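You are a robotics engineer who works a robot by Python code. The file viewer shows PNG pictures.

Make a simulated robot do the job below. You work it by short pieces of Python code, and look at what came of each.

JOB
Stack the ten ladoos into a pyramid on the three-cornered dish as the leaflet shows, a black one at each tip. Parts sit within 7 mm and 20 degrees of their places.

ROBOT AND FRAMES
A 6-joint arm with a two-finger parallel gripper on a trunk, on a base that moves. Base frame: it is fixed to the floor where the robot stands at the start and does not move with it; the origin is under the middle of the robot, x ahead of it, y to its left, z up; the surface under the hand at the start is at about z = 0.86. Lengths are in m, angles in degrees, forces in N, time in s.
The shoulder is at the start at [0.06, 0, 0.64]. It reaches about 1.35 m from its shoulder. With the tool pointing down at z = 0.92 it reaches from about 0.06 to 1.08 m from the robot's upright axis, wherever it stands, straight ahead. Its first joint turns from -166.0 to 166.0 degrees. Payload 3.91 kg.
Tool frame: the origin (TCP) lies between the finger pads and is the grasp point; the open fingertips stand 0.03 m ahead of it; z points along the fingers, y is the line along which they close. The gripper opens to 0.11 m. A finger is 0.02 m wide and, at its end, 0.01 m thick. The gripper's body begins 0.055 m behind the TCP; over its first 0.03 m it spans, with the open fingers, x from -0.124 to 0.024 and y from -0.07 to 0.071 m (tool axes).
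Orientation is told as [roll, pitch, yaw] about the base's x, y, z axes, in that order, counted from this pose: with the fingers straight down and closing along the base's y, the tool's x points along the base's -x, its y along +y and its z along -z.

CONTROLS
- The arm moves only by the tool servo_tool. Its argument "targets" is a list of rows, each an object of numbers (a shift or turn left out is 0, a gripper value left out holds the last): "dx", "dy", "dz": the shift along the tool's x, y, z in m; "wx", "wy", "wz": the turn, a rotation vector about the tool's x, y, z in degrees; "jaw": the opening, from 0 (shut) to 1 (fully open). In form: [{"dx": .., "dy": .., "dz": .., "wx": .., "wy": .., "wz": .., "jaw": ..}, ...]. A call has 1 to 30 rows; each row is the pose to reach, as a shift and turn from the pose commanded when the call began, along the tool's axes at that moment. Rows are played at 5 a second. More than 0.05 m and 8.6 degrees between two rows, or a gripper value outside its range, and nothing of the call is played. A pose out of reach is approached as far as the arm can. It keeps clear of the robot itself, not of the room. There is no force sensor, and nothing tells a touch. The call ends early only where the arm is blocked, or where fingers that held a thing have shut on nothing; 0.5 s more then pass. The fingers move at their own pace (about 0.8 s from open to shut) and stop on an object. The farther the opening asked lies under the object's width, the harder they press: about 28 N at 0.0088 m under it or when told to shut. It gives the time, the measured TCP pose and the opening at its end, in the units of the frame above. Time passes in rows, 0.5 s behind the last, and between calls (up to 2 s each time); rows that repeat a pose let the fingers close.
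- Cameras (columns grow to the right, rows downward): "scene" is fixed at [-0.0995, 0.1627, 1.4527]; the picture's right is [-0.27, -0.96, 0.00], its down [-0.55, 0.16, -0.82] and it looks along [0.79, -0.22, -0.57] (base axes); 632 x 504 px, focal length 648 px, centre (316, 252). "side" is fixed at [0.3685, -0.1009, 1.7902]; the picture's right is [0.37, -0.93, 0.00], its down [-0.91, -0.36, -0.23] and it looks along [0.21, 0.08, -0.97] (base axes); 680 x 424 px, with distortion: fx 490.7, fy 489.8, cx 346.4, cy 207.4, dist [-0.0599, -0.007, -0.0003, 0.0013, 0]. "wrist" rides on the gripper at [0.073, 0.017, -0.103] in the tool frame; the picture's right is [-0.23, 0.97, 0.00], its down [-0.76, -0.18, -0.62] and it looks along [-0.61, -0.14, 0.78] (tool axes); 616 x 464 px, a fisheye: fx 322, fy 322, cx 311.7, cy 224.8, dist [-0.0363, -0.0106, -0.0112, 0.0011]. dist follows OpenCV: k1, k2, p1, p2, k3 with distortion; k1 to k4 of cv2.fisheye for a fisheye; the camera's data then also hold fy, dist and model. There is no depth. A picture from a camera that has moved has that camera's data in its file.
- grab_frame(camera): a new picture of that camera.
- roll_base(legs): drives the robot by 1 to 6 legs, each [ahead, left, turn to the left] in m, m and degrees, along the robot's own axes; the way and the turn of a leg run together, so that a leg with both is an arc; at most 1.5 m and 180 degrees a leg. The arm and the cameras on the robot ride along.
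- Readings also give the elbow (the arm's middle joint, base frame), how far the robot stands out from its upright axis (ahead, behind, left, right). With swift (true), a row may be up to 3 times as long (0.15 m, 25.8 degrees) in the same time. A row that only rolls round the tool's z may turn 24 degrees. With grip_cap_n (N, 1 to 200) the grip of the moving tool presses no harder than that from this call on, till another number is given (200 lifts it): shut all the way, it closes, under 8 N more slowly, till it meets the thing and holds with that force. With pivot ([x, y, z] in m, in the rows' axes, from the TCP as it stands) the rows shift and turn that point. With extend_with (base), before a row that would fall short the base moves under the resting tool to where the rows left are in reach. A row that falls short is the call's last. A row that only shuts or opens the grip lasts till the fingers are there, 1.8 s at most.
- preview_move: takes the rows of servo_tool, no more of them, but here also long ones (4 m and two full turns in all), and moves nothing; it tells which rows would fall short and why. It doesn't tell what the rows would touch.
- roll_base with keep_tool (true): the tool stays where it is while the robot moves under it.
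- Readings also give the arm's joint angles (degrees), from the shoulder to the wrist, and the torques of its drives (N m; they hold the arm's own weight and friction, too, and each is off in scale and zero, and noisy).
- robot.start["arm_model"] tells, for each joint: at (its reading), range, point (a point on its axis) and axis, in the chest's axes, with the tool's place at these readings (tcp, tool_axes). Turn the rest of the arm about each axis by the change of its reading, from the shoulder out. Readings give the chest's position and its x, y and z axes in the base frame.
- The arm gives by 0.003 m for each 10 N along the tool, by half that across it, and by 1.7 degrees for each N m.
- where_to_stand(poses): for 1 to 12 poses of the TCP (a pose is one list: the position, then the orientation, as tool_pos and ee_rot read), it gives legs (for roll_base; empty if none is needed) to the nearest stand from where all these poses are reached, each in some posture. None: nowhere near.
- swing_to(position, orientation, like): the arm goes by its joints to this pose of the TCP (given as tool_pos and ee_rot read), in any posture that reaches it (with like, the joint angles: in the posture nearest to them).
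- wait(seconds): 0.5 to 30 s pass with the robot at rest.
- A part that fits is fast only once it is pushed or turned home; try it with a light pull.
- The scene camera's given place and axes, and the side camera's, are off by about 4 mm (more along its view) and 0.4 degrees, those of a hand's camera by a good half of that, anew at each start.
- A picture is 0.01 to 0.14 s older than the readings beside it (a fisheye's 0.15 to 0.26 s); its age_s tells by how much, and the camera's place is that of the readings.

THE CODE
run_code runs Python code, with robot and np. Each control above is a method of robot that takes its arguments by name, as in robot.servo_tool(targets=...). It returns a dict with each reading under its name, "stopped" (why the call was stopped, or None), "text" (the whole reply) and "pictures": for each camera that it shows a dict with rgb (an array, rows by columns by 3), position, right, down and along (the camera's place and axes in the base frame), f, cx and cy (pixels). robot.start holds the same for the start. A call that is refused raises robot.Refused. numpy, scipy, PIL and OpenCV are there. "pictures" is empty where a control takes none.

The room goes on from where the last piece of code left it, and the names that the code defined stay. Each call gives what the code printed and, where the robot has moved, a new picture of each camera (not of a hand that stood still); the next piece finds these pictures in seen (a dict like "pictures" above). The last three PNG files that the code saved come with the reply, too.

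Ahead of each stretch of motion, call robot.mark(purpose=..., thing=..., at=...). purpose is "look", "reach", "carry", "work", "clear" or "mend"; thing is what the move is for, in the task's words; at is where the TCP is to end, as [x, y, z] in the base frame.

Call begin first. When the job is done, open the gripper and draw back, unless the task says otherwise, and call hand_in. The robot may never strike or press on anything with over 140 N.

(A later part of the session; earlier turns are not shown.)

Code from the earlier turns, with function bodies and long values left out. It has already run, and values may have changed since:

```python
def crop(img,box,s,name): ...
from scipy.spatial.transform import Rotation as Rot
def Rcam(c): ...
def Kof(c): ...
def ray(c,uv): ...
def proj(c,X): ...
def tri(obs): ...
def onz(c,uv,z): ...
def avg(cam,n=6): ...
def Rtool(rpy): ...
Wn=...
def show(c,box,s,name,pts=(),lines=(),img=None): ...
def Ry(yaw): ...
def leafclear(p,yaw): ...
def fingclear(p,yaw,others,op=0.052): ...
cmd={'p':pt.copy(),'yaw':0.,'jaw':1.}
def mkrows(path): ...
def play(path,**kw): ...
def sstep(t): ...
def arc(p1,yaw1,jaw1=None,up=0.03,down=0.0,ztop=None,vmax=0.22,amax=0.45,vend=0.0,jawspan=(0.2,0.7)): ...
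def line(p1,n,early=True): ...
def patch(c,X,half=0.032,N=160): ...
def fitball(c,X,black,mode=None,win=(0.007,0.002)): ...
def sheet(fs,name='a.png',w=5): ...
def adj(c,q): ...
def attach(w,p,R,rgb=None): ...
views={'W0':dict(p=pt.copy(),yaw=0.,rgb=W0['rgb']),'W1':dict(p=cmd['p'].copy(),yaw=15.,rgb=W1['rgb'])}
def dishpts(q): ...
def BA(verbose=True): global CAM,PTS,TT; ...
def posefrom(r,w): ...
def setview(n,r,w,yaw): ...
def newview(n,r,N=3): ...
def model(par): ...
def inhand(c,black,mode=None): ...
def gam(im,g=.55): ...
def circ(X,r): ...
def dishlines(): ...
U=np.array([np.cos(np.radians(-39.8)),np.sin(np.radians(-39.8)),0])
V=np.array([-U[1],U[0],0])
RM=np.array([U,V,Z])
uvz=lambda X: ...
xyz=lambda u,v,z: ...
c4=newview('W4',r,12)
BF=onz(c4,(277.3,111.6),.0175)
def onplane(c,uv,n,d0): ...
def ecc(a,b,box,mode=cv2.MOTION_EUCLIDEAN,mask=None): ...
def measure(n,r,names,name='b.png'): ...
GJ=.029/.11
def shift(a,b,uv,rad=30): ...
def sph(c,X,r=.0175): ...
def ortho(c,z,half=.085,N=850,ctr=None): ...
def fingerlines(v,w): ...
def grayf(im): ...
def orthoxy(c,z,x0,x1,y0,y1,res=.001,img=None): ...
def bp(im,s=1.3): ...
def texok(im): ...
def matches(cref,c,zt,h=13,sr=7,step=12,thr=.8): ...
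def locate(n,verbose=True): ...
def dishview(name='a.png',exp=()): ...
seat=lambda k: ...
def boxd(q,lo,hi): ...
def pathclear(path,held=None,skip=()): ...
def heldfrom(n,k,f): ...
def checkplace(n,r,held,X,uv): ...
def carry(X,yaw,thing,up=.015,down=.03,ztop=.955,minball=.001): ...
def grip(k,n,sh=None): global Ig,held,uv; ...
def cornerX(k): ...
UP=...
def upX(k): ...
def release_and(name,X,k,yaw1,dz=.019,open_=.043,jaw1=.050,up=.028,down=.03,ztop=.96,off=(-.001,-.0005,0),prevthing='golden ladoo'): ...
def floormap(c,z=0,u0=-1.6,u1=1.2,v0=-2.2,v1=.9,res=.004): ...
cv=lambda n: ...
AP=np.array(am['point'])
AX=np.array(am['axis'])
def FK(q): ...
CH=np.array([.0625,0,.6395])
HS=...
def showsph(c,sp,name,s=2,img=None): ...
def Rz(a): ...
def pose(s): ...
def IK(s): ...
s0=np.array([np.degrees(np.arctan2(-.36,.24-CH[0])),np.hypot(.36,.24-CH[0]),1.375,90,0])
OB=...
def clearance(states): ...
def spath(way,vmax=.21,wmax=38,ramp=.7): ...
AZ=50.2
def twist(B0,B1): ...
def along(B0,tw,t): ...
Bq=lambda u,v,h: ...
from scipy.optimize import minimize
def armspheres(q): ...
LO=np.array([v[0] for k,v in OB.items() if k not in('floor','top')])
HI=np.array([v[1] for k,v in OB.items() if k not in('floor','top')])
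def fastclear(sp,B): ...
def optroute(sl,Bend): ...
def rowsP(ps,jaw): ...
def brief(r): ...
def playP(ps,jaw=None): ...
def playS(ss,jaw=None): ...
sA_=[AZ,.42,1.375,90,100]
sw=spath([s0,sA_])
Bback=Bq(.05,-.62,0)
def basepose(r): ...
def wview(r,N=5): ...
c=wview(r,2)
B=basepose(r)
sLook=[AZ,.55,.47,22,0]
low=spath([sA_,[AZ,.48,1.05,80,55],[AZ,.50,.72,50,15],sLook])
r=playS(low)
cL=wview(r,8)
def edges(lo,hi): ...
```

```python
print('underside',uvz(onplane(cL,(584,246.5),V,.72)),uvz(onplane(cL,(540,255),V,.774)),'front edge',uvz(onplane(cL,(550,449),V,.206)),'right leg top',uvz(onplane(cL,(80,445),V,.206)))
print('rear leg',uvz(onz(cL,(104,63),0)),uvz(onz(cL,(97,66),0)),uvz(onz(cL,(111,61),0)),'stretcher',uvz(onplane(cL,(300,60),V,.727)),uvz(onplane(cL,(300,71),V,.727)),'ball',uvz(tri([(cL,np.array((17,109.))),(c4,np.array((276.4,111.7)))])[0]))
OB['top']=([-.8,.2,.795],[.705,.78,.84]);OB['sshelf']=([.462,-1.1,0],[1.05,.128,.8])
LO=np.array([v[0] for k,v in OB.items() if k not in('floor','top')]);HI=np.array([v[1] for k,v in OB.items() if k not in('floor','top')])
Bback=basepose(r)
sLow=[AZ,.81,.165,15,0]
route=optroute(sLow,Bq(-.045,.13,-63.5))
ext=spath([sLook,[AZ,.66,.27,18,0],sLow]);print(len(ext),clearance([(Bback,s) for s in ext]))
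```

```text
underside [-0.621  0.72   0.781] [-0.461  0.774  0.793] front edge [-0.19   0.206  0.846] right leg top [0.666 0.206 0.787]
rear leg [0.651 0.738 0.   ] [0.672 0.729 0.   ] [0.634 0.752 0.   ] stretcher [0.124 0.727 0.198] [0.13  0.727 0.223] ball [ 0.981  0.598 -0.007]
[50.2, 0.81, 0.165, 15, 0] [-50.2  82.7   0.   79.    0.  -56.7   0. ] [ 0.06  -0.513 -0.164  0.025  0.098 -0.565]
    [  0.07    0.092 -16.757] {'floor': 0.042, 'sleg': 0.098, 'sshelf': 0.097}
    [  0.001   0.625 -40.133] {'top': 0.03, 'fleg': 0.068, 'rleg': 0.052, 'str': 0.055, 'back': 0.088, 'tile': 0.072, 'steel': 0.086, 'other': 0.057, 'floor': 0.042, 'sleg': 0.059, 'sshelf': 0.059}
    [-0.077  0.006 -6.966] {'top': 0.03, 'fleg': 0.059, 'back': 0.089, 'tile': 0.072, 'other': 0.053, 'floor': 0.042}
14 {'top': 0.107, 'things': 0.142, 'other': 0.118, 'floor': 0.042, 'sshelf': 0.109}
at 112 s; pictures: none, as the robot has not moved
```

```python
OB['top']=([-.8,.2,.78],[.705,.78,.84])
sLow=[AZ,.85,.155,15,0]
route=optroute(sLow,Bq(-.045,.12,-62.5))
ext=spath([sLook,[AZ,.68,.27,18,0],sLow]);print(len(ext),clearance([(Bback,s) for s in ext]))
robot.mark(purpose='mend',thing='fallen golden ladoo',at=(BF+[-.013,.003,.015]).tolist())
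r=playS(ext)
B=basepose(r);tw=twist(B,route[1]);print(tw)
r=robot.roll_base(legs=[tw.tolist()]);brief(r)
B1=basepose(r);print('got',B1,'twist pred',route[1],'disp pred',np.r_[B[:2]+Rz(B[2])[:2,:2]@tw[:2],B[2]+tw[2]])
cL=wview(r,5);crop(gam(cL['rgb'],.55)[::-1,::-1].copy(),(0,0,616,464),2,'a.png')
```

```text
[50.2, 0.85, 0.155, 15, 0] [-50.2  85.5   0.   71.7   0.  -52.2   0. ] [ 0.052 -0.544 -0.162  0.013  0.047 -0.541]
    [  0.047   0.07  -16.551] {'floor': 0.032}
    [  0.01    0.602 -37.896] {'top': 0.041, 'fleg': 0.058, 'rleg': 0.046, 'str': 0.05, 'back': 0.079, 'tile': 0.075, 'steel': 0.098, 'other': 0.051, 'floor': 0.032, 'sleg': 0.052, 'sshelf': 0.052}
    [-0.079  0.051 -8.408] {'top': 0.041, 'fleg': 0.058, 'back': 0.079, 'tile': 0.058, 'other': 0.05, 'floor': 0.032, 'sleg': 0.095, 'sshelf': 0.095}
14 {'top': 0.101, 'things': 0.14, 'str': 0.245, 'other': 0.118, 'floor': 0.032, 'sshelf': 0.109}
t 115.1 stopped None tool [0.094 0.462 0.105] [-0.7, -75.1, 51.2] w 0.0495 q [-49.8, 84.8, 0.0, 71.8, -0.4, -52.1, -0.1] base [-0.3628, -0.5156, 0.2] [ 0.051 -0.628  0.   ] elbow [0.095 0.002 0.648] tq [-2.47, -68.76, 0.29, -11.74, 0.01, -1.48, 0.37]
[  0.04735511   0.06948783 -16.54535746]
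t 116.7 stopped None tool [0.412 0.488 0.106] [-0.8, -75.1, 34.4] w 0.0495 q [-49.7, 84.8, 0.0, 71.7, -0.5, -52.0, 0.0] base [-0.3084, -0.4523, -16.4] [ 0.053 -0.545  0.   ] elbow [0.279 0.05  0.648] tq [-3.52, -69.2, -0.02, -11.85, 0.2, -1.41, 0.27]
got [ -0.30758961  -0.44880815 -16.42704688] twist pred [ -0.30821329  -0.45079456 -16.19585754] disp pred [ -0.3175685   -0.44309975 -16.19585754]
at 117 s; pictures: scene, wrist, side, a.png
```

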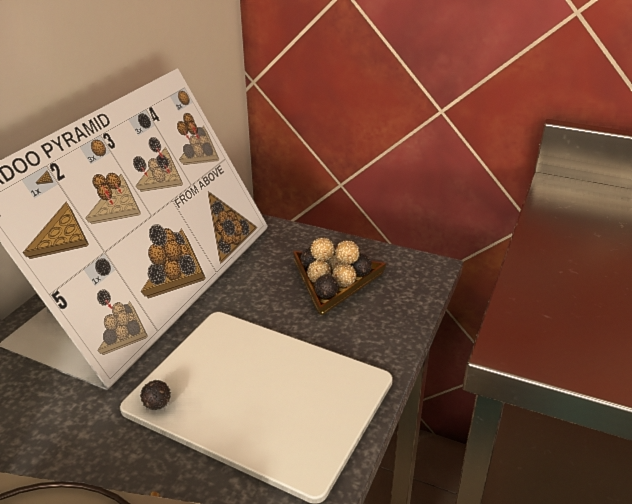

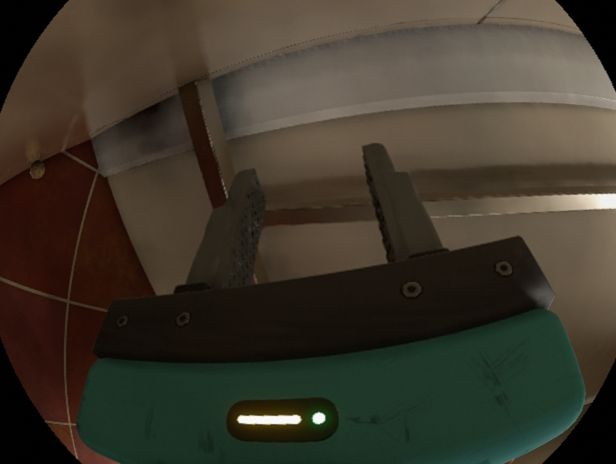

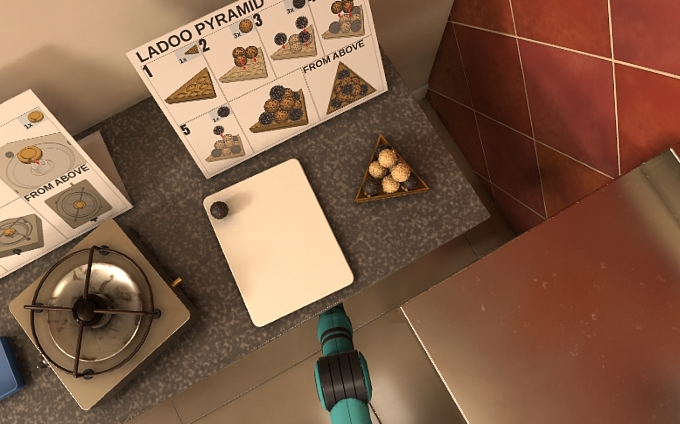

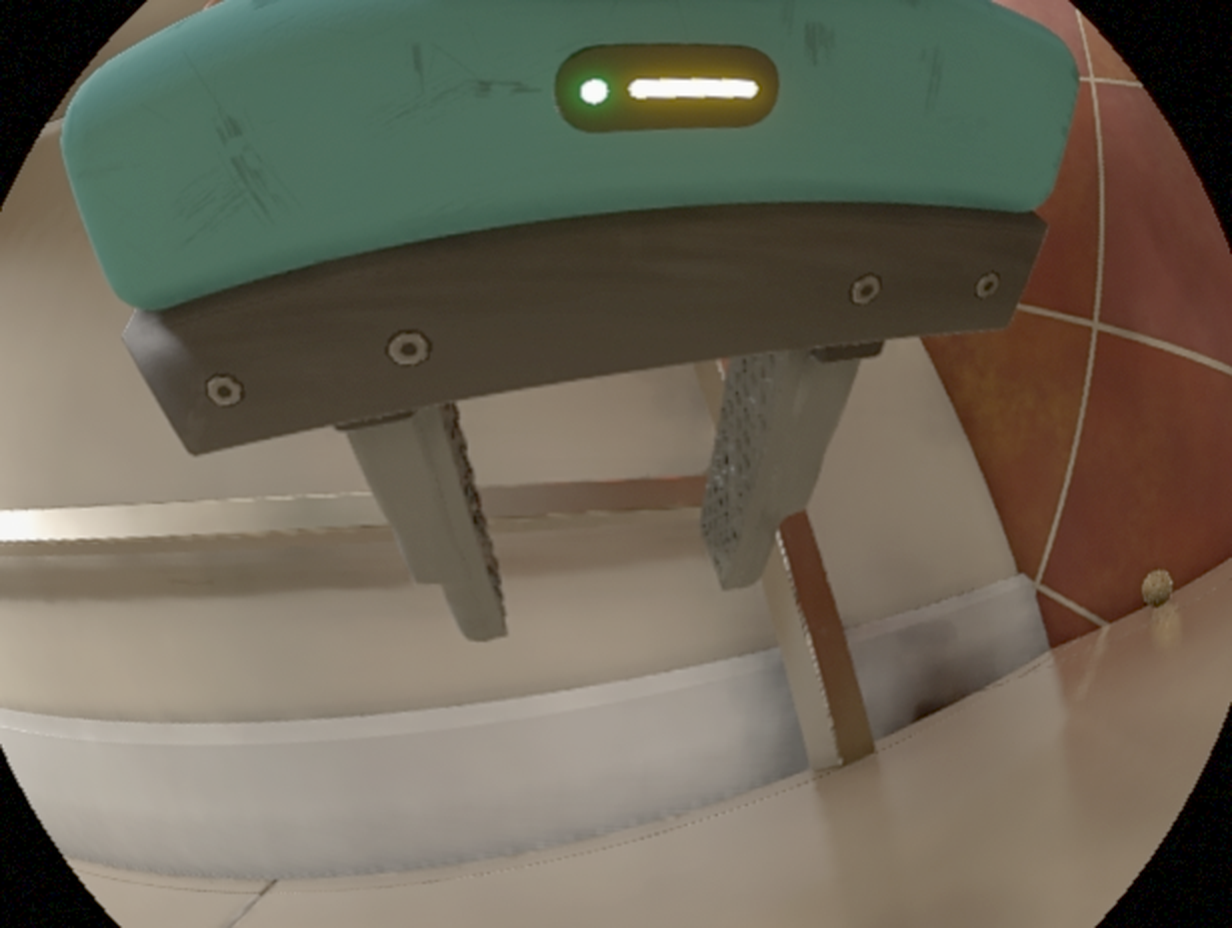

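```python
print('leg corner',uvz(onz(cL,(195.5,82),0)),'pred px',proj(cL,xyz(.643,.72,0)),'ball pred',proj(cL,BF),'seen (37.5,170)')
tw=twist(B1,route[2]);cl=clearance([(along(B1,tw,t),sLow) for t in np.linspace(0,1,25)]);print(tw,cl)
assert np.abs(proj(cL,xyz(.643,.72,0))-[195.5,82]).max()<15
r=robot.roll_base(legs=[tw.tolist()]);brief(r);B2=basepose(r);print(B2,route[2])
cL=wview(r,5);show(cL,(0,0,616,464),2,'a.png',[BF],img=gam(cL['rgb'],.55))
```

```text
leg corner [0.654 0.74  0.   ] pred px [192.00355329  80.94126336] ball pred [ 36.0704575  170.25996891] seen (37.5,170)
[  0.00915138   0.60024336 -37.66453678] {'top': 0.041, 'things': 0.19, 'leaf': 0.182, 'fleg': 0.058, 'rleg': 0.044, 'str': 0.05, 'back': 0.079, 'tile': 0.075, 'steel': 0.097, 'other': 0.051, 'floor': 0.032, 'sleg': 0.051, 'sshelf': 0.051}
t 120.2 stopped None tool [0.925 0.649 0.106] [-0.6, -75.2, -3.1] w 0.0495 q [-49.7, 84.8, 0.0, 71.8, -0.5, -52.1, 0.0] base [0.0388, 0.0261, -53.6] [0.013 0.045 0.   ] elbow [0.555 0.381 0.647] tq [-3.27, -69.24, 1.16, -11.81, 0.14, -1.15, 0.33]
[  0.04245834   0.02851384 -53.77758185] [  0.04005089   0.0273534  -54.09158365]
at 120 s; pictures: scene, wrist, side, a.png
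```

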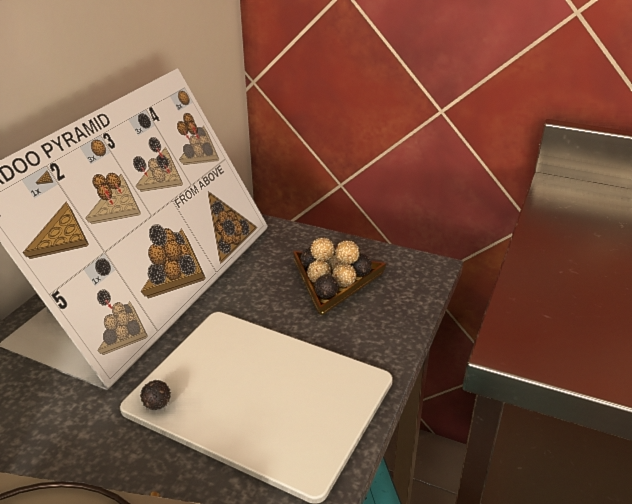

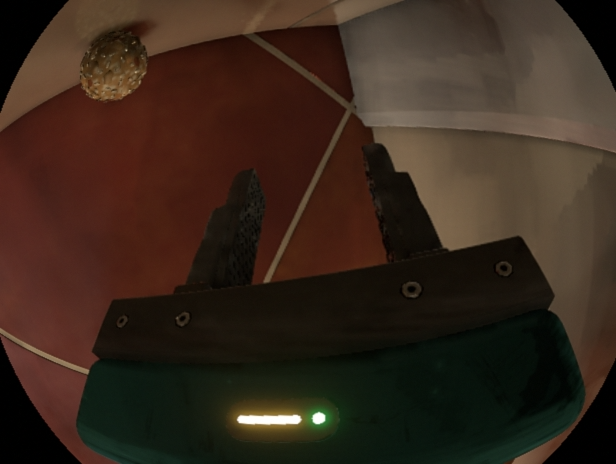

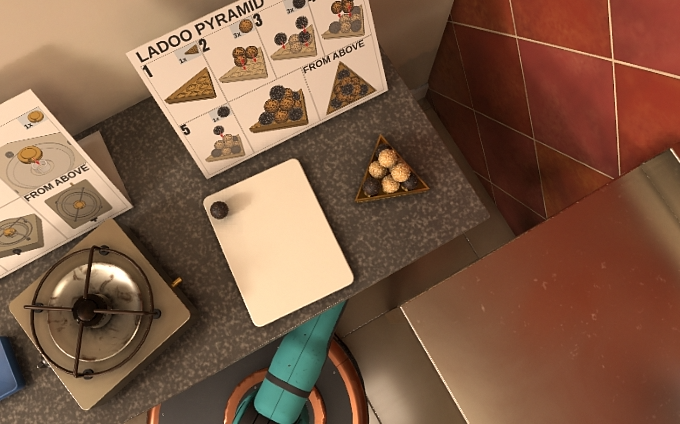

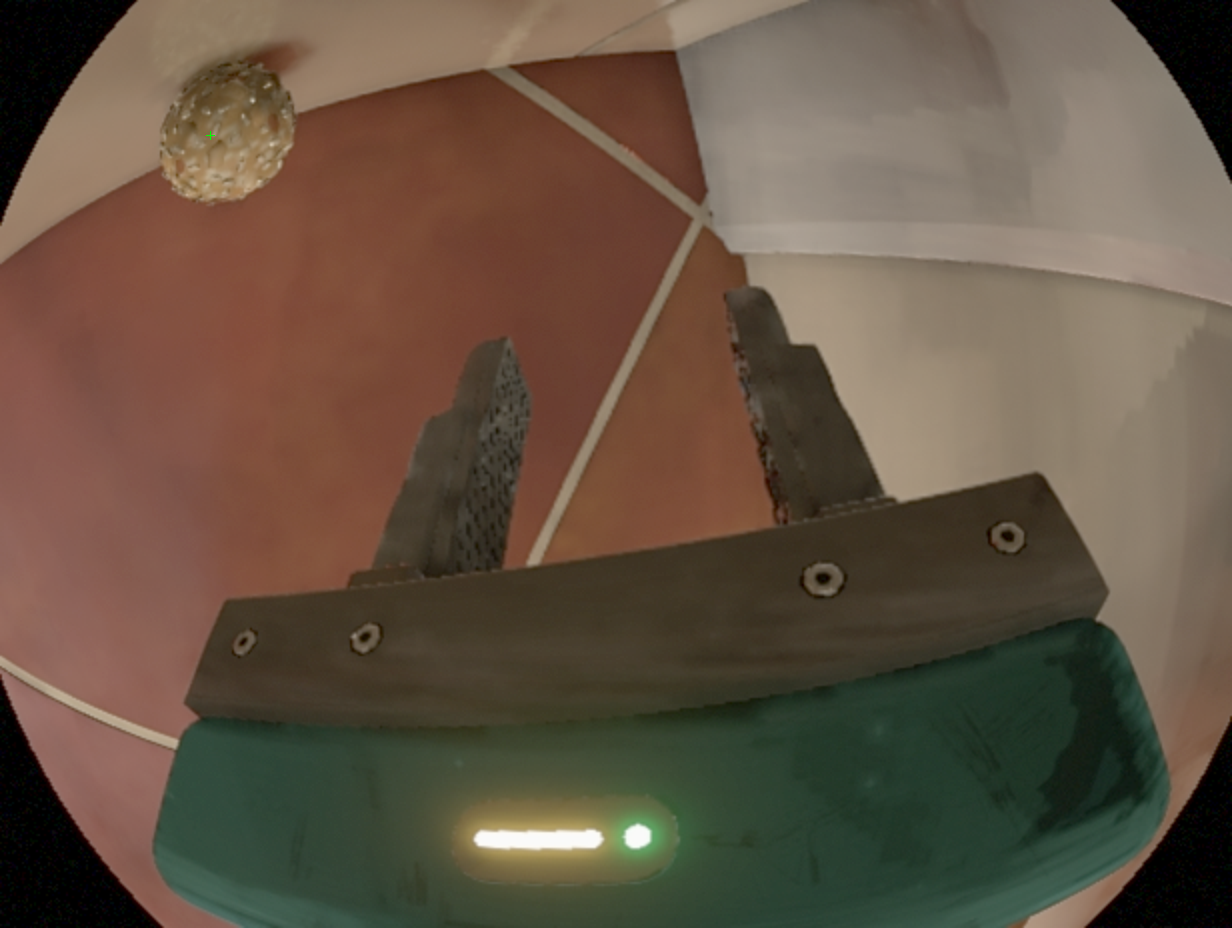

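```python
def ballfix(c,guess,R_=.0174,mode='grad'):
    cc=dict(c);cc['rgb']=gam(c['rgb'],.55);f=fitball(cc,guess,False,mode=mode,win=(.004,.002));d=ray(c,f['uv'])
    return c['position']+d*R_/np.sin(f['ang']),f
g0=cL['position']+ray(cL,(114,66))*np.linalg.norm(BF-cL['position'])
Xb,f=ballfix(cL,g0);sheet({'floor':f},'b.png');print('ball by size',uvz(Xb),'by floor',uvz(onz(cL,f['uv'],.0174)),'tri',uvz(tri([(cL,f['uv']),(c4,np.array((276.4,111.7)))])[0]),'wall',uvz(onz(cL,(200,43),0)),uvz(onz(cL,(40,107),0)))
BF=tri([(cL,f['uv']),(c4,np.array((276.4,111.7)))])[0]
def sgrasp(Xr,pitch,back=0.,lift=0.,depth=.0195):
    d=Xr[:2]-[CH[0],0];L=.205+depth+back;return np.array([np.degrees(np.arctan2(d[1],d[0])),np.hypot(*d)-L*np.cos(np.radians(pitch)),Xr[2]+lift+L*np.sin(np.radians(pitch)),pitch,0])
toRobot=lambda B,X:Rz(-B[2])@(X-[B[0],B[1],0])
B3=Bq(-.04,.12,-62.0);tw=twist(B2,B3);print(tw,clearance([(along(B2,tw,t),sLow) for t in np.linspace(0,1,8)]))
for pitch in(42,46,50):
    sg=sgrasp(toRobot(B3,BF),pitch);sp=armspheres(IK(sg));print(pitch,sg.round(3),clearance([(B3,sg)]),'camera over floor',(sp[-2:,2]-sp[-2:,3]).round(3))
r=robot.roll_base(legs=[tw.tolist()]);brief(r);B3=basepose(r)
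cL=wview(r,5);Xb,f=ballfix(cL,BF);print('ball',uvz(Xb),uvz(onz(cL,f['uv'],.0174)))
tocmd=lambda c,X:cmd['p']+cmd['R']@(c['tR'].T@(X-c['tp']))
sg=sgrasp(tocmd(cL,BF),46,back=.035,lift=.015);pre=spath([cmd['s'],sg],vmax=.1,wmax=25,ramp=.9);cl=clearance([(B3,s) for s in pre]);print(sg,len(pre),cl)
assert min(cl.values())>.02
r=playS(pre,jaw=.054/.11)
cP=wview(r,6);Xb,f=ballfix(cP,BF);sheet({'floor':f},'b.png');print('ball by size',uvz(Xb),'by floor',uvz(onz(cP,f['uv'],.0174)),'in tool',cP['tR'].T@(Xb-cP['tp']))
show(cP,(0,0,616,464),2,'a.png',[BF],img=gam(cP['rgb'],.55))
```

```text
ball by size [0.975 0.593 0.018] by floor [0.978 0.593 0.017] tri [0.979 0.591 0.016] wall [1.051 0.659 0.   ] [1.06  0.527 0.   ]
[-0.07376279  0.05057303 -8.22241815] {'top': 0.041, 'things': 0.145, 'leaf': 0.178, 'fleg': 0.062, 'rleg': 0.123, 'str': 0.128, 'back': 0.072, 'tile': 0.057, 'steel': 0.127, 'other': 0.054, 'floor': 0.032, 'sleg': 0.099, 'sshelf': 0.099}
42 [49.426  0.914  0.167 42.     0.   ] {'top': 0.067, 'things': 0.147, 'leaf': 0.211, 'fleg': 0.056, 'rleg': 0.185, 'str': 0.191, 'back': 0.107, 'tile': 0.038, 'steel': 0.155, 'other': 0.054, 'floor': 0.004, 'sleg': 0.121, 'sshelf': 0.121} camera over floor [0.024 0.059]
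46 [49.426  0.925  0.178 46.     0.   ] {'top': 0.064, 'things': 0.147, 'leaf': 0.208, 'fleg': 0.056, 'rleg': 0.187, 'str': 0.191, 'back': 0.103, 'tile': 0.038, 'steel': 0.154, 'other': 0.054, 'floor': 0.004, 'sleg': 0.121, 'sshelf': 0.121} camera over floor [0.034 0.071]
50 [49.426  0.937  0.188 50.     0.   ] {'top': 0.062, 'things': 0.147, 'leaf': 0.207, 'fleg': 0.056, 'rleg': 0.189, 'str': 0.193, 'back': 0.098, 'tile': 0.038, 'steel': 0.153, 'other': 0.054, 'floor': 0.004, 'sleg': 0.121, 'sshelf': 0.121} camera over floor [0.044 0.082]
t 121.4 stopped None tool [0.949 0.58  0.106] [-0.5, -75.0, -11.6] w 0.0495 q [-49.7, 84.8, 0.0, 71.7, -0.5, -52.0, 0.0] base [0.0406, 0.1199, -62.1] [-0.046  0.118  0.   ] elbow [0.541 0.365 0.646] tq [-3.44, -70.98, -0.16, -11.09, 0.24, -1.49, 0.27]
ball [0.987 0.594 0.017] [0.984 0.593 0.017]
[49.99826043  0.90033029  0.21523971 46.          0.        ] 11 {'top': 0.014, 'things': 0.142, 'leaf': 0.164, 'fleg': 0.06, 'rleg': 0.173, 'str': 0.177, 'back': 0.109, 'tile': 0.053, 'steel': 0.133, 'other': 0.053, 'floor': 0.033, 'sleg': 0.123, 'sshelf': 0.123}
Traceback (most recent call last):
  File "code52", line 18, in <module>
    assert min(cl.values())>.02
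           ^^^^^^^^^^^^^^^^^^^^
AssertionError
at 121 s; pictures: scene, wrist, side, b.png
```

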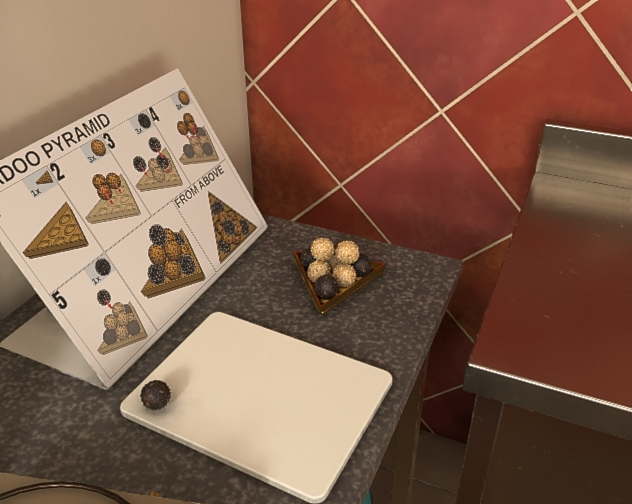

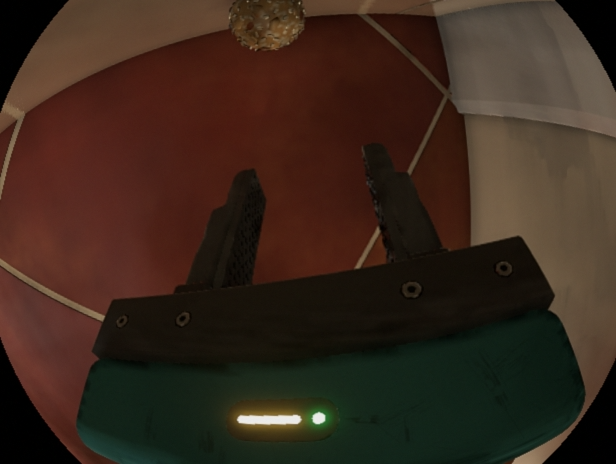

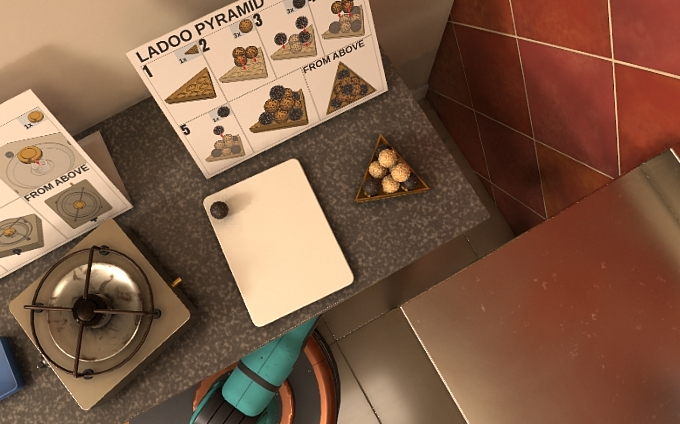

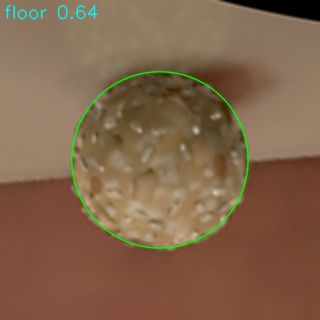

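```python
sg=sgrasp(tocmd(cL,BF),38,back=.006,lift=.026);pre=spath([cmd['s'],sg],vmax=.08,wmax=20,ramp=1.);cl=clearance([(B3,s) for s in pre]);print(sg,len(pre),cl)
assert min(cl.values())>.02
r=playS(pre,jaw=.056/.11)
cP=wview(r,6);Xb,f=ballfix(cP,BF);sheet({'floor':f},'b.png');print('ball by size',uvz(Xb),'by floor',uvz(onz(cP,f['uv'],.0174)),'in tool',cP['tR'].T@(Xb-cP['tp']))
show(cP,(0,0,616,464),2,'a.png',[BF],img=gam(cP['rgb'],.55))
```

```text
[49.99826043  0.89895766  0.181481   38.          0.        ] 11 {'top': 0.041, 'things': 0.145, 'leaf': 0.185, 'fleg': 0.059, 'rleg': 0.172, 'str': 0.177, 'back': 0.109, 'tile': 0.046, 'steel': 0.146, 'other': 0.053, 'floor': 0.031, 'sleg': 0.123, 'sshelf': 0.123}
t 123.7 stopped None tool [0.961 0.582 0.059] [0.0, -52.5, -11.9] w 0.0556 q [-49.5, 85.0, 0.0, 65.7, -1.2, -23.6, 0.7] base [0.0406, 0.1198, -62.1] [-0.045  0.118  0.   ] elbow [0.543 0.369 0.644] tq [-3.37, -70.33, 0.94, -12.65, 0.26, -1.29, 0.36]
ball by size [0.981 0.594 0.015] by floor [0.973 0.591 0.017] in tool [0.02151649 0.00093719 0.04530469]
at 124 s; pictures: scene, wrist, side, b.png, a.png
```

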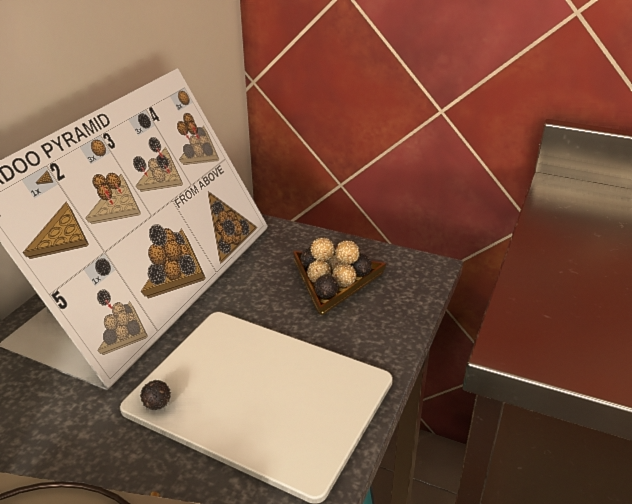

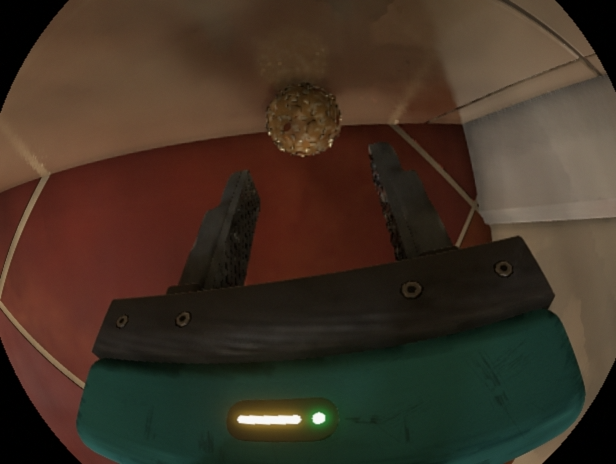

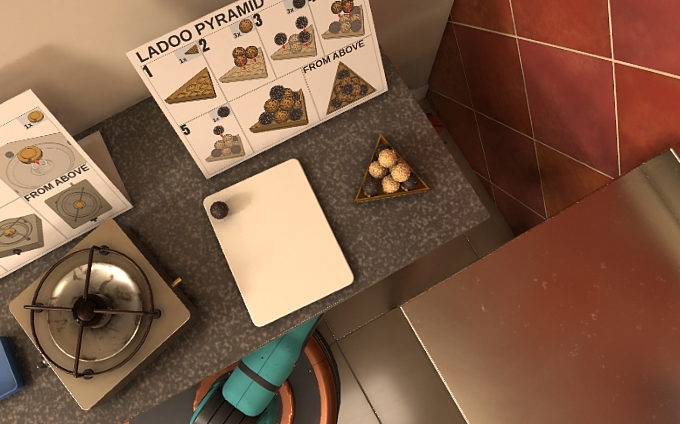

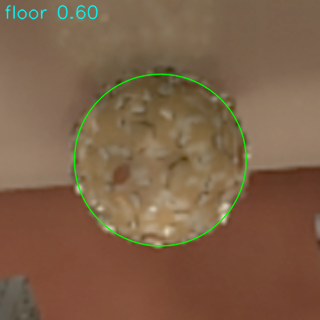

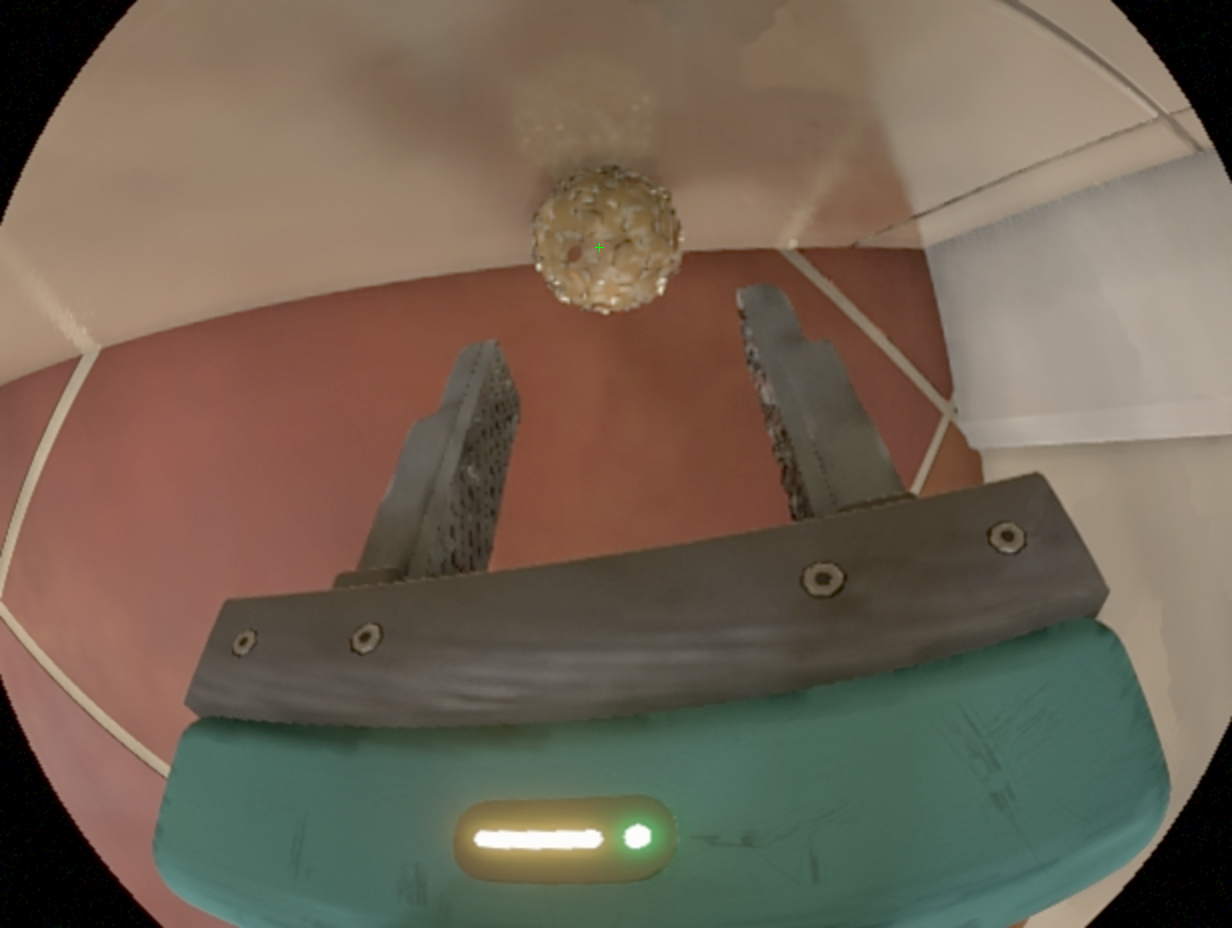

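```python
BF=xyz(.980,.5935,.0170)
sg=sgrasp(tocmd(cP,BF),44,depth=.0192);pre=spath([cmd['s'],sg],vmax=.04,wmax=10,ramp=.9);pre=np.vstack([pre,pre[-1]]);cl=clearance([(B3,s) for s in pre]);print(sg,len(pre),cl)
r=playS(pre)
cP=wview(r,8);fs={}
for m in('grad',None):
    Xb,f=ballfix(cP,BF,mode=m);fs[str(m)]=f;print(m,f['uv'],'ball by size',uvz(Xb),'in tool',(cP['tR'].T@(Xb-cP['tp'])).round(4))
for n in('W5','W9'):
    H=dict(CAM['H']);H['rgb']=views[n]['rgb'];X_,f=ballfix(H,np.array([0,0,.019]));fs[n]=f;print(n,'reference',X_.round(4))
sheet(fs,'b.png')
show(cP,(160,80,460,300),4,'a.png',[BF],img=gam(cP['rgb'],.55))
```

```text
[50.05177545  0.92101002  0.16858881 44.          0.        ] 9 {'top': 0.044, 'things': 0.145, 'leaf': 0.189, 'fleg': 0.059, 'rleg': 0.177, 'str': 0.181, 'back': 0.098, 'tile': 0.041, 'steel': 0.146, 'other': 0.053, 'floor': 0.001, 'sleg': 0.123, 'sshelf': 0.123}
t 126.1 stopped None tool [0.968 0.585 0.028] [-0.1, -46.3, -12.2] w 0.0556 q [-49.6, 87.9, 0.0, 59.8, -1.6, -14.4, 1.1] base [0.0406, 0.1198, -62.1] [-0.045  0.118  0.   ] elbow [0.542 0.367 0.614] tq [-2.85, -72.99, 0.5, -13.26, 0.12, -1.05, 0.37]
grad [311.86584365 187.32433131] ball by size [0.977 0.592 0.016] in tool [0.0012 0.0002 0.0164]
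None [312.38183958 184.99300396] ball by size [0.983 0.594 0.013] in tool [-0.0014 -0.0001  0.0226]
W5 reference [ 0.0003 -0.0003  0.0206]
W9 reference [-0.0032 -0.      0.0265]
at 126 s; pictures: scene, wrist, side, b.png, a.png
```

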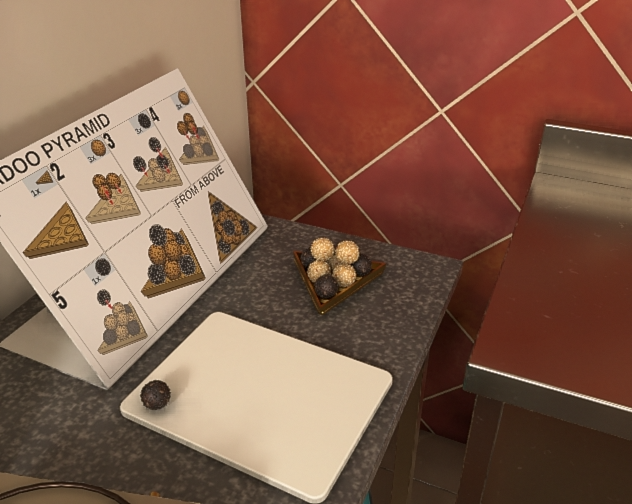

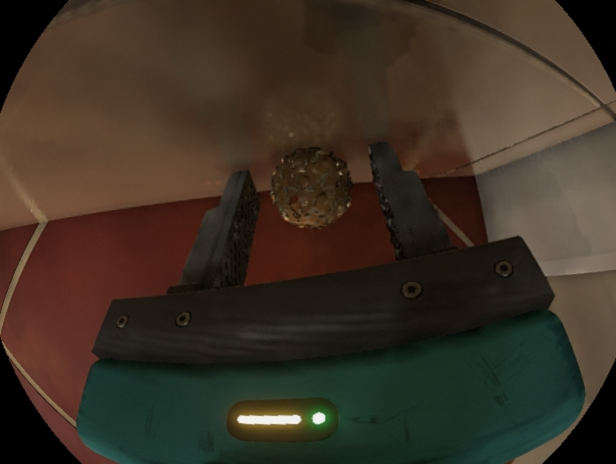

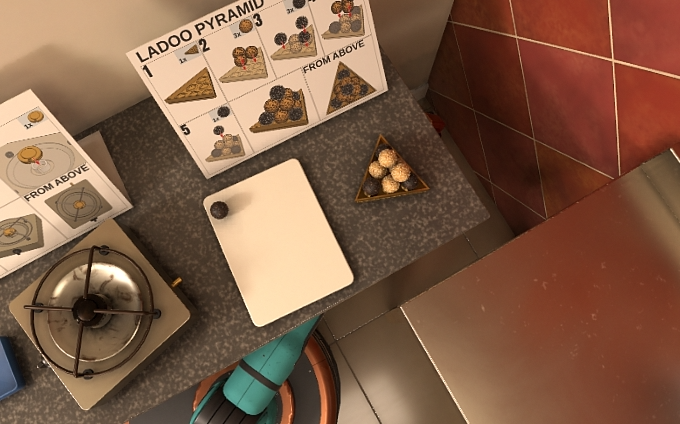

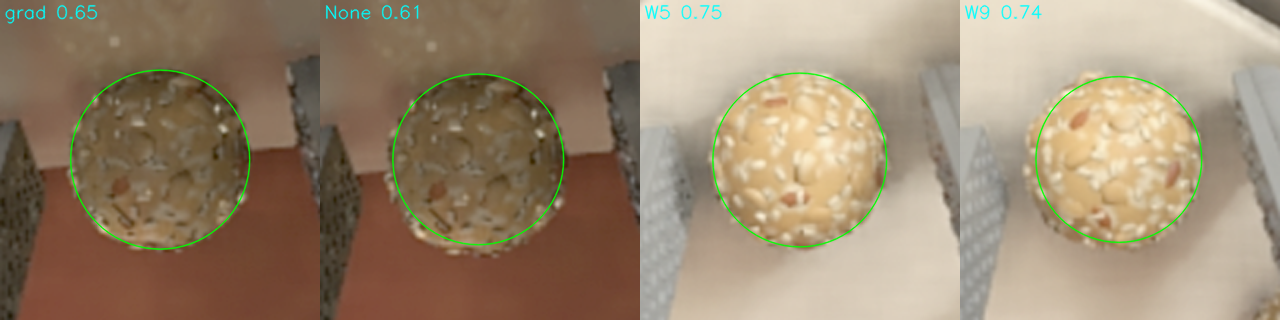

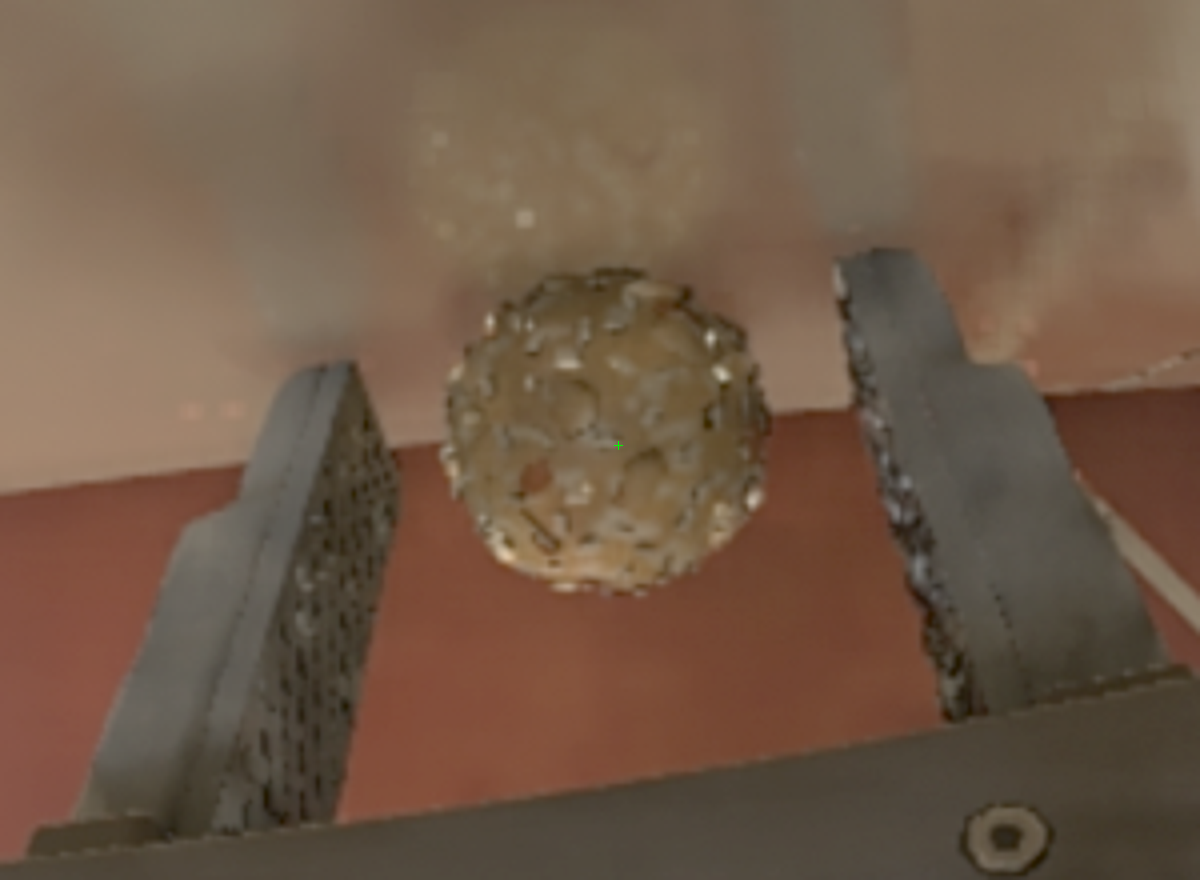

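```python
s1=cmd['s']+[0,-.0015*np.cos(np.radians(44)),.0015*np.sin(np.radians(44)),0,0]
rows=rowsP([pose(s1)],cmd['jaw'])+rowsP([pose(s1)],GJ)
r=robot.servo_tool(targets=rows);cmd['p'],cmd['R']=pose(s1);cmd['s']=s1;cmd['jaw']=GJ;brief(r);assert .032<r['width']<.036
cG=wview(r,8);Ig=cG['rgb'];Xb,f=ballfix(cG,BF);uv=f['uv'];print(uv,(cG['tR'].T@(Xb-cG['tp'])).round(4))
up=spath([cmd['s'],[50.05,.90,.18,37,0],sLow],vmax=.08,wmax=18,ramp=.9);cl=clearance([(B3,s) for s in up]);print(len(up),cl);assert cl['top']>.03
robot.mark(purpose='mend',thing='carry the fallen golden ladoo back',at=(UP['uB']+[0,0,.022]).tolist())
r=playS(up);c=wview(r,8);Xb,f2=ballfix(c,c['tp']+c['tR']@[0,0,.019]);print(f2['uv'],(c['tR'].T@(Xb-c['tp'])).round(4))
crop(gam(np.hstack([i[110:270,230:400] for i in(Ig,c['rgb'])]),.55),(0,0,340,160),4,'a.png')
```

```text
t 126.9 stopped None tool [0.967 0.587 0.031] [-0.1, -46.3, -12.2] w 0.0332 q [-49.6, 87.6, 0.0, 60.2, -1.6, -14.4, 1.1] base [0.0406, 0.1198, -62.1] [-0.045  0.118  0.   ] elbow [0.54  0.367 0.618] tq [-2.94, -72.65, 0.41, -13.35, 0.21, -1.12, 0.34]
[311.00726759 183.45746774] [0.0021 0.0001 0.0182]
13 {'top': 0.033, 'things': 0.144, 'leaf': 0.179, 'fleg': 0.06, 'rleg': 0.172, 'str': 0.177, 'back': 0.099, 'tile': 0.042, 'steel': 0.142, 'other': 0.053, 'floor': 0.003, 'sleg': 0.124, 'sshelf': 0.124}
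t 130.0 stopped None tool [0.949 0.58  0.105] [-1.1, -75.1, -10.8] w 0.0332 q [-49.7, 84.8, 0.0, 71.7, -0.4, -51.9, -0.2] base [0.0406, 0.1198, -62.1] [-0.045  0.118  0.   ] elbow [0.541 0.368 0.65 ] tq [-2.43, -69.73, 0.69, -11.63, 0.13, -1.38, 0.35]
[311.23311113 184.66891678] [ 0.0011 -0.0001  0.0189]
at 130 s; pictures: scene, wrist, side, a.png
```

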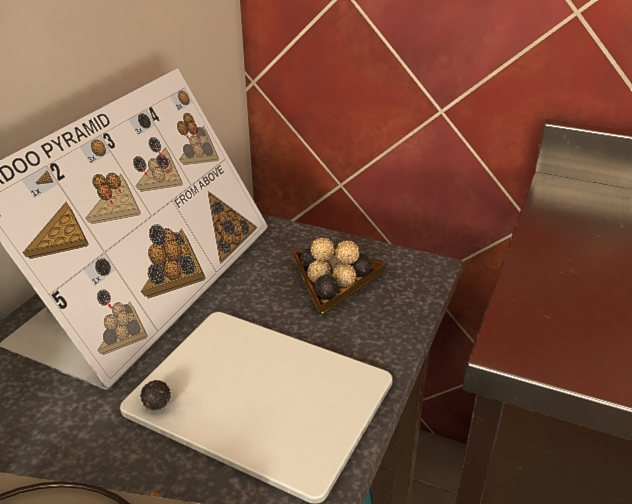

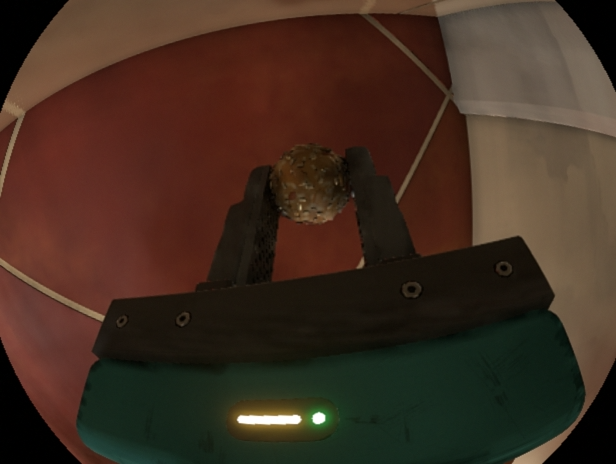

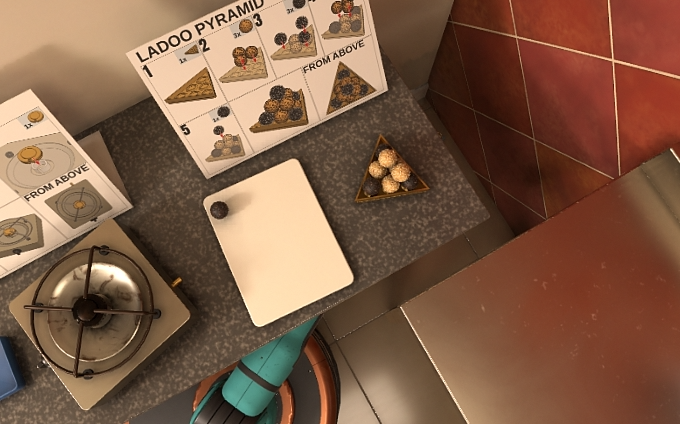

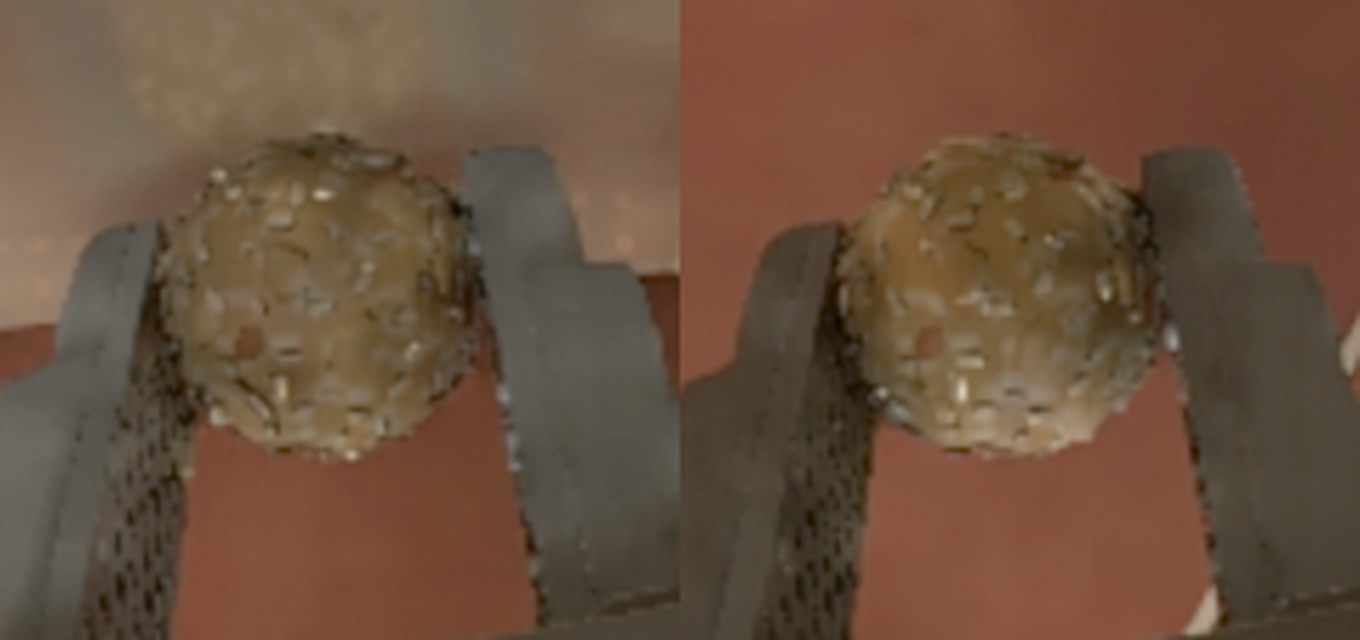

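```python
for goal in (B2,B1,Bback):
    B=basepose(r);tw=twist(B,goal);cl=clearance([(along(B,tw,t),sLow) for t in np.linspace(0,1,25)]);print(tw.round(3),min(cl.values()));assert min(cl.values())>.03
    r=robot.roll_base(legs=[tw.tolist()]);brief(r);assert not r['stopped'] and r['width']>.032
c=wview(r,6);crop(gam(np.hstack([i[110:270,230:400] for i in(Ig,c['rgb'])]),.55),(0,0,340,160),4,'a.png')
```

```text
[ 0.075 -0.05   8.402] 0.032
t 131.2 stopped None tool [0.924 0.651 0.107] [-1.5, -75.1, -2.2] w 0.0332 q [-49.8, 84.7, 0.0, 71.7, -0.3, -52.0, -0.3] base [0.0389, 0.0322, -53.9] [0.009 0.05  0.   ] elbow [0.553 0.381 0.646] tq [-1.87, -69.91, 0.75, -12.01, 0.12, -1.45, 0.32]
[-0.011 -0.603 37.322] 0.032
t 134.5 stopped None tool [0.412 0.507 0.105] [-1.4, -75.1, 34.5] w 0.0332 q [-49.8, 84.8, 0.0, 71.6, -0.3, -51.9, -0.3] base [-0.3003, -0.43, -17.0] [ 0.045 -0.523  0.   ] elbow [0.278 0.068 0.645] tq [-2.2, -71.19, 0.93, -11.59, 0.03, -1.58, 0.5]
[-0.052 -0.094 17.214] 0.032
t 136.1 stopped None tool [0.1   0.461 0.106] [-1.2, -75.1, 51.4] w 0.0332 q [-49.7, 84.8, 0.0, 71.7, -0.4, -51.9, -0.2] base [-0.3669, -0.5147, 0.2] [ 0.048 -0.63   0.   ] elbow [0.098 0.004 0.65 ] tq [-2.84, -69.84, 0.41, -11.73, 0.09, -1.44, 0.37]
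at 136 s; pictures: scene, wrist, side, a.png
```

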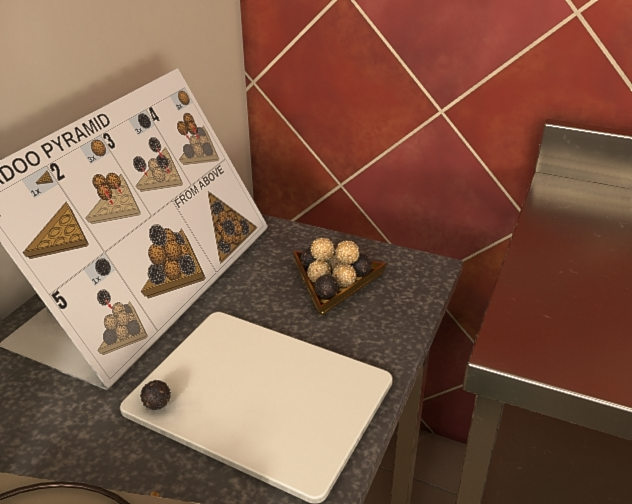

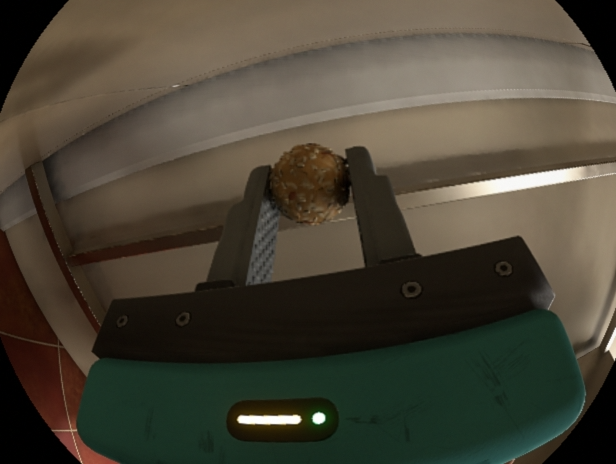

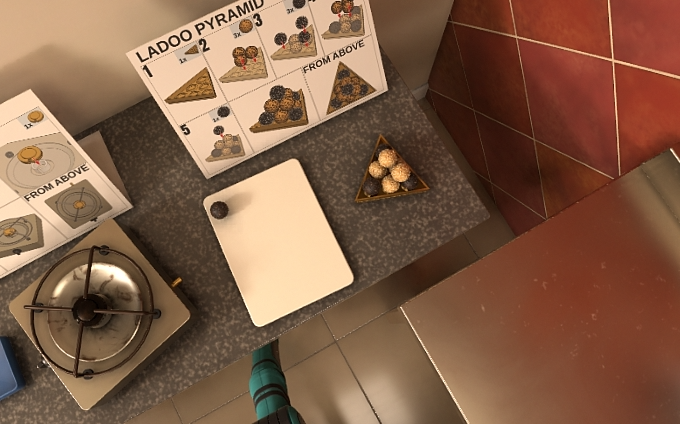

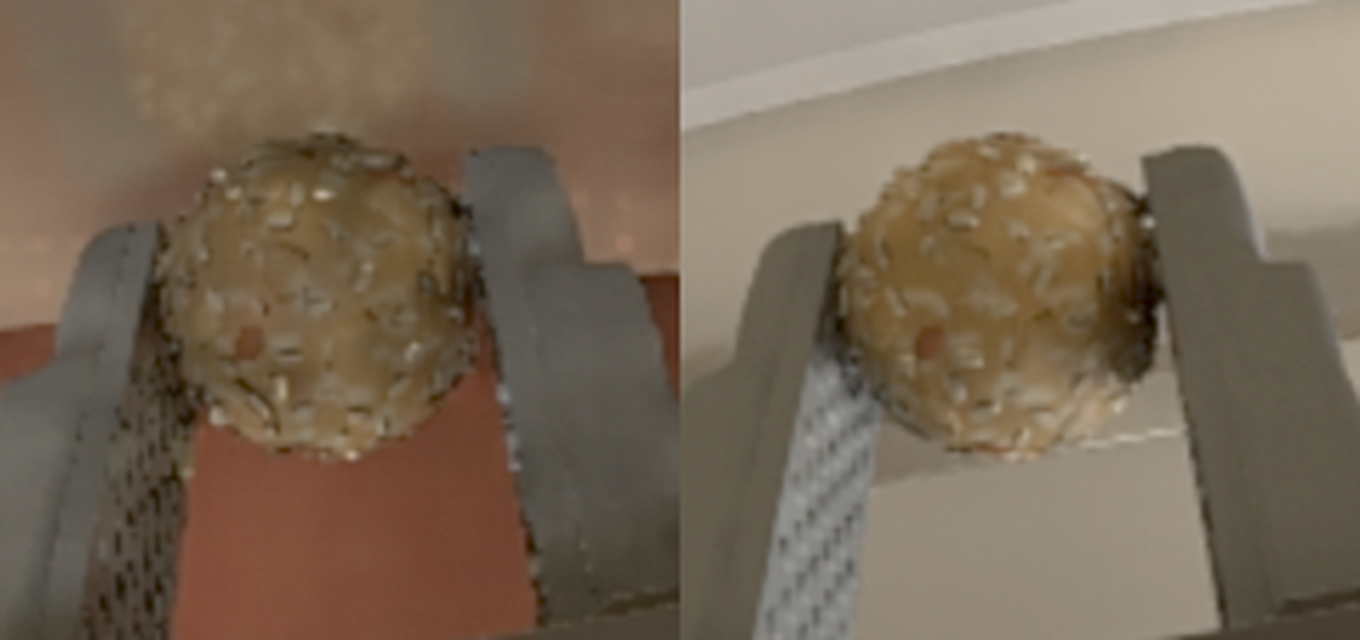

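```python
B=basepose(r)
sUp=[18,.42,1.25,90,30]
up=spath([sLow,[AZ,.68,.27,20,0],[AZ,.54,.50,35,0],[45,.48,.85,65,5],sUp],vmax=.232)
print(len(up),clearance([(B,s) for s in up]));tw=twist(B,np.zeros(3));print(tw,clearance([(along(B,tw,t),sUp) for t in np.linspace(0,1,15)]))
assert len(up)<=30
r=playS(up);assert r['width']>.032
B=basepose(r);tw=twist(B,np.zeros(3))
r=robot.roll_base(legs=[tw.tolist()]);brief(r)
c=wview(r,6);crop(gam(np.hstack([i[110:270,230:400] for i in(Ig,c['rgb'])]),.7),(0,0,340,160),4,'a.png')
```

```text
31 {'top': 0.102, 'things': 0.143, 'steel': 0.162, 'other': 0.119, 'floor': 0.035, 'sshelf': 0.108}
[ 0.36596547  0.51393315 -0.12605051] {'top': 0.115, 'things': 0.142, 'leaf': 0.021, 'steel': 0.188, 'other': 0.07, 'sleg': 0.164, 'sshelf': 0.108}
Traceback (most recent call last):
  File "code57", line 6, in <module>
    assert len(up)<=30
           ^^^^^^^^^^^
AssertionError
at 136 s; pictures: none, as the robot has not moved
```

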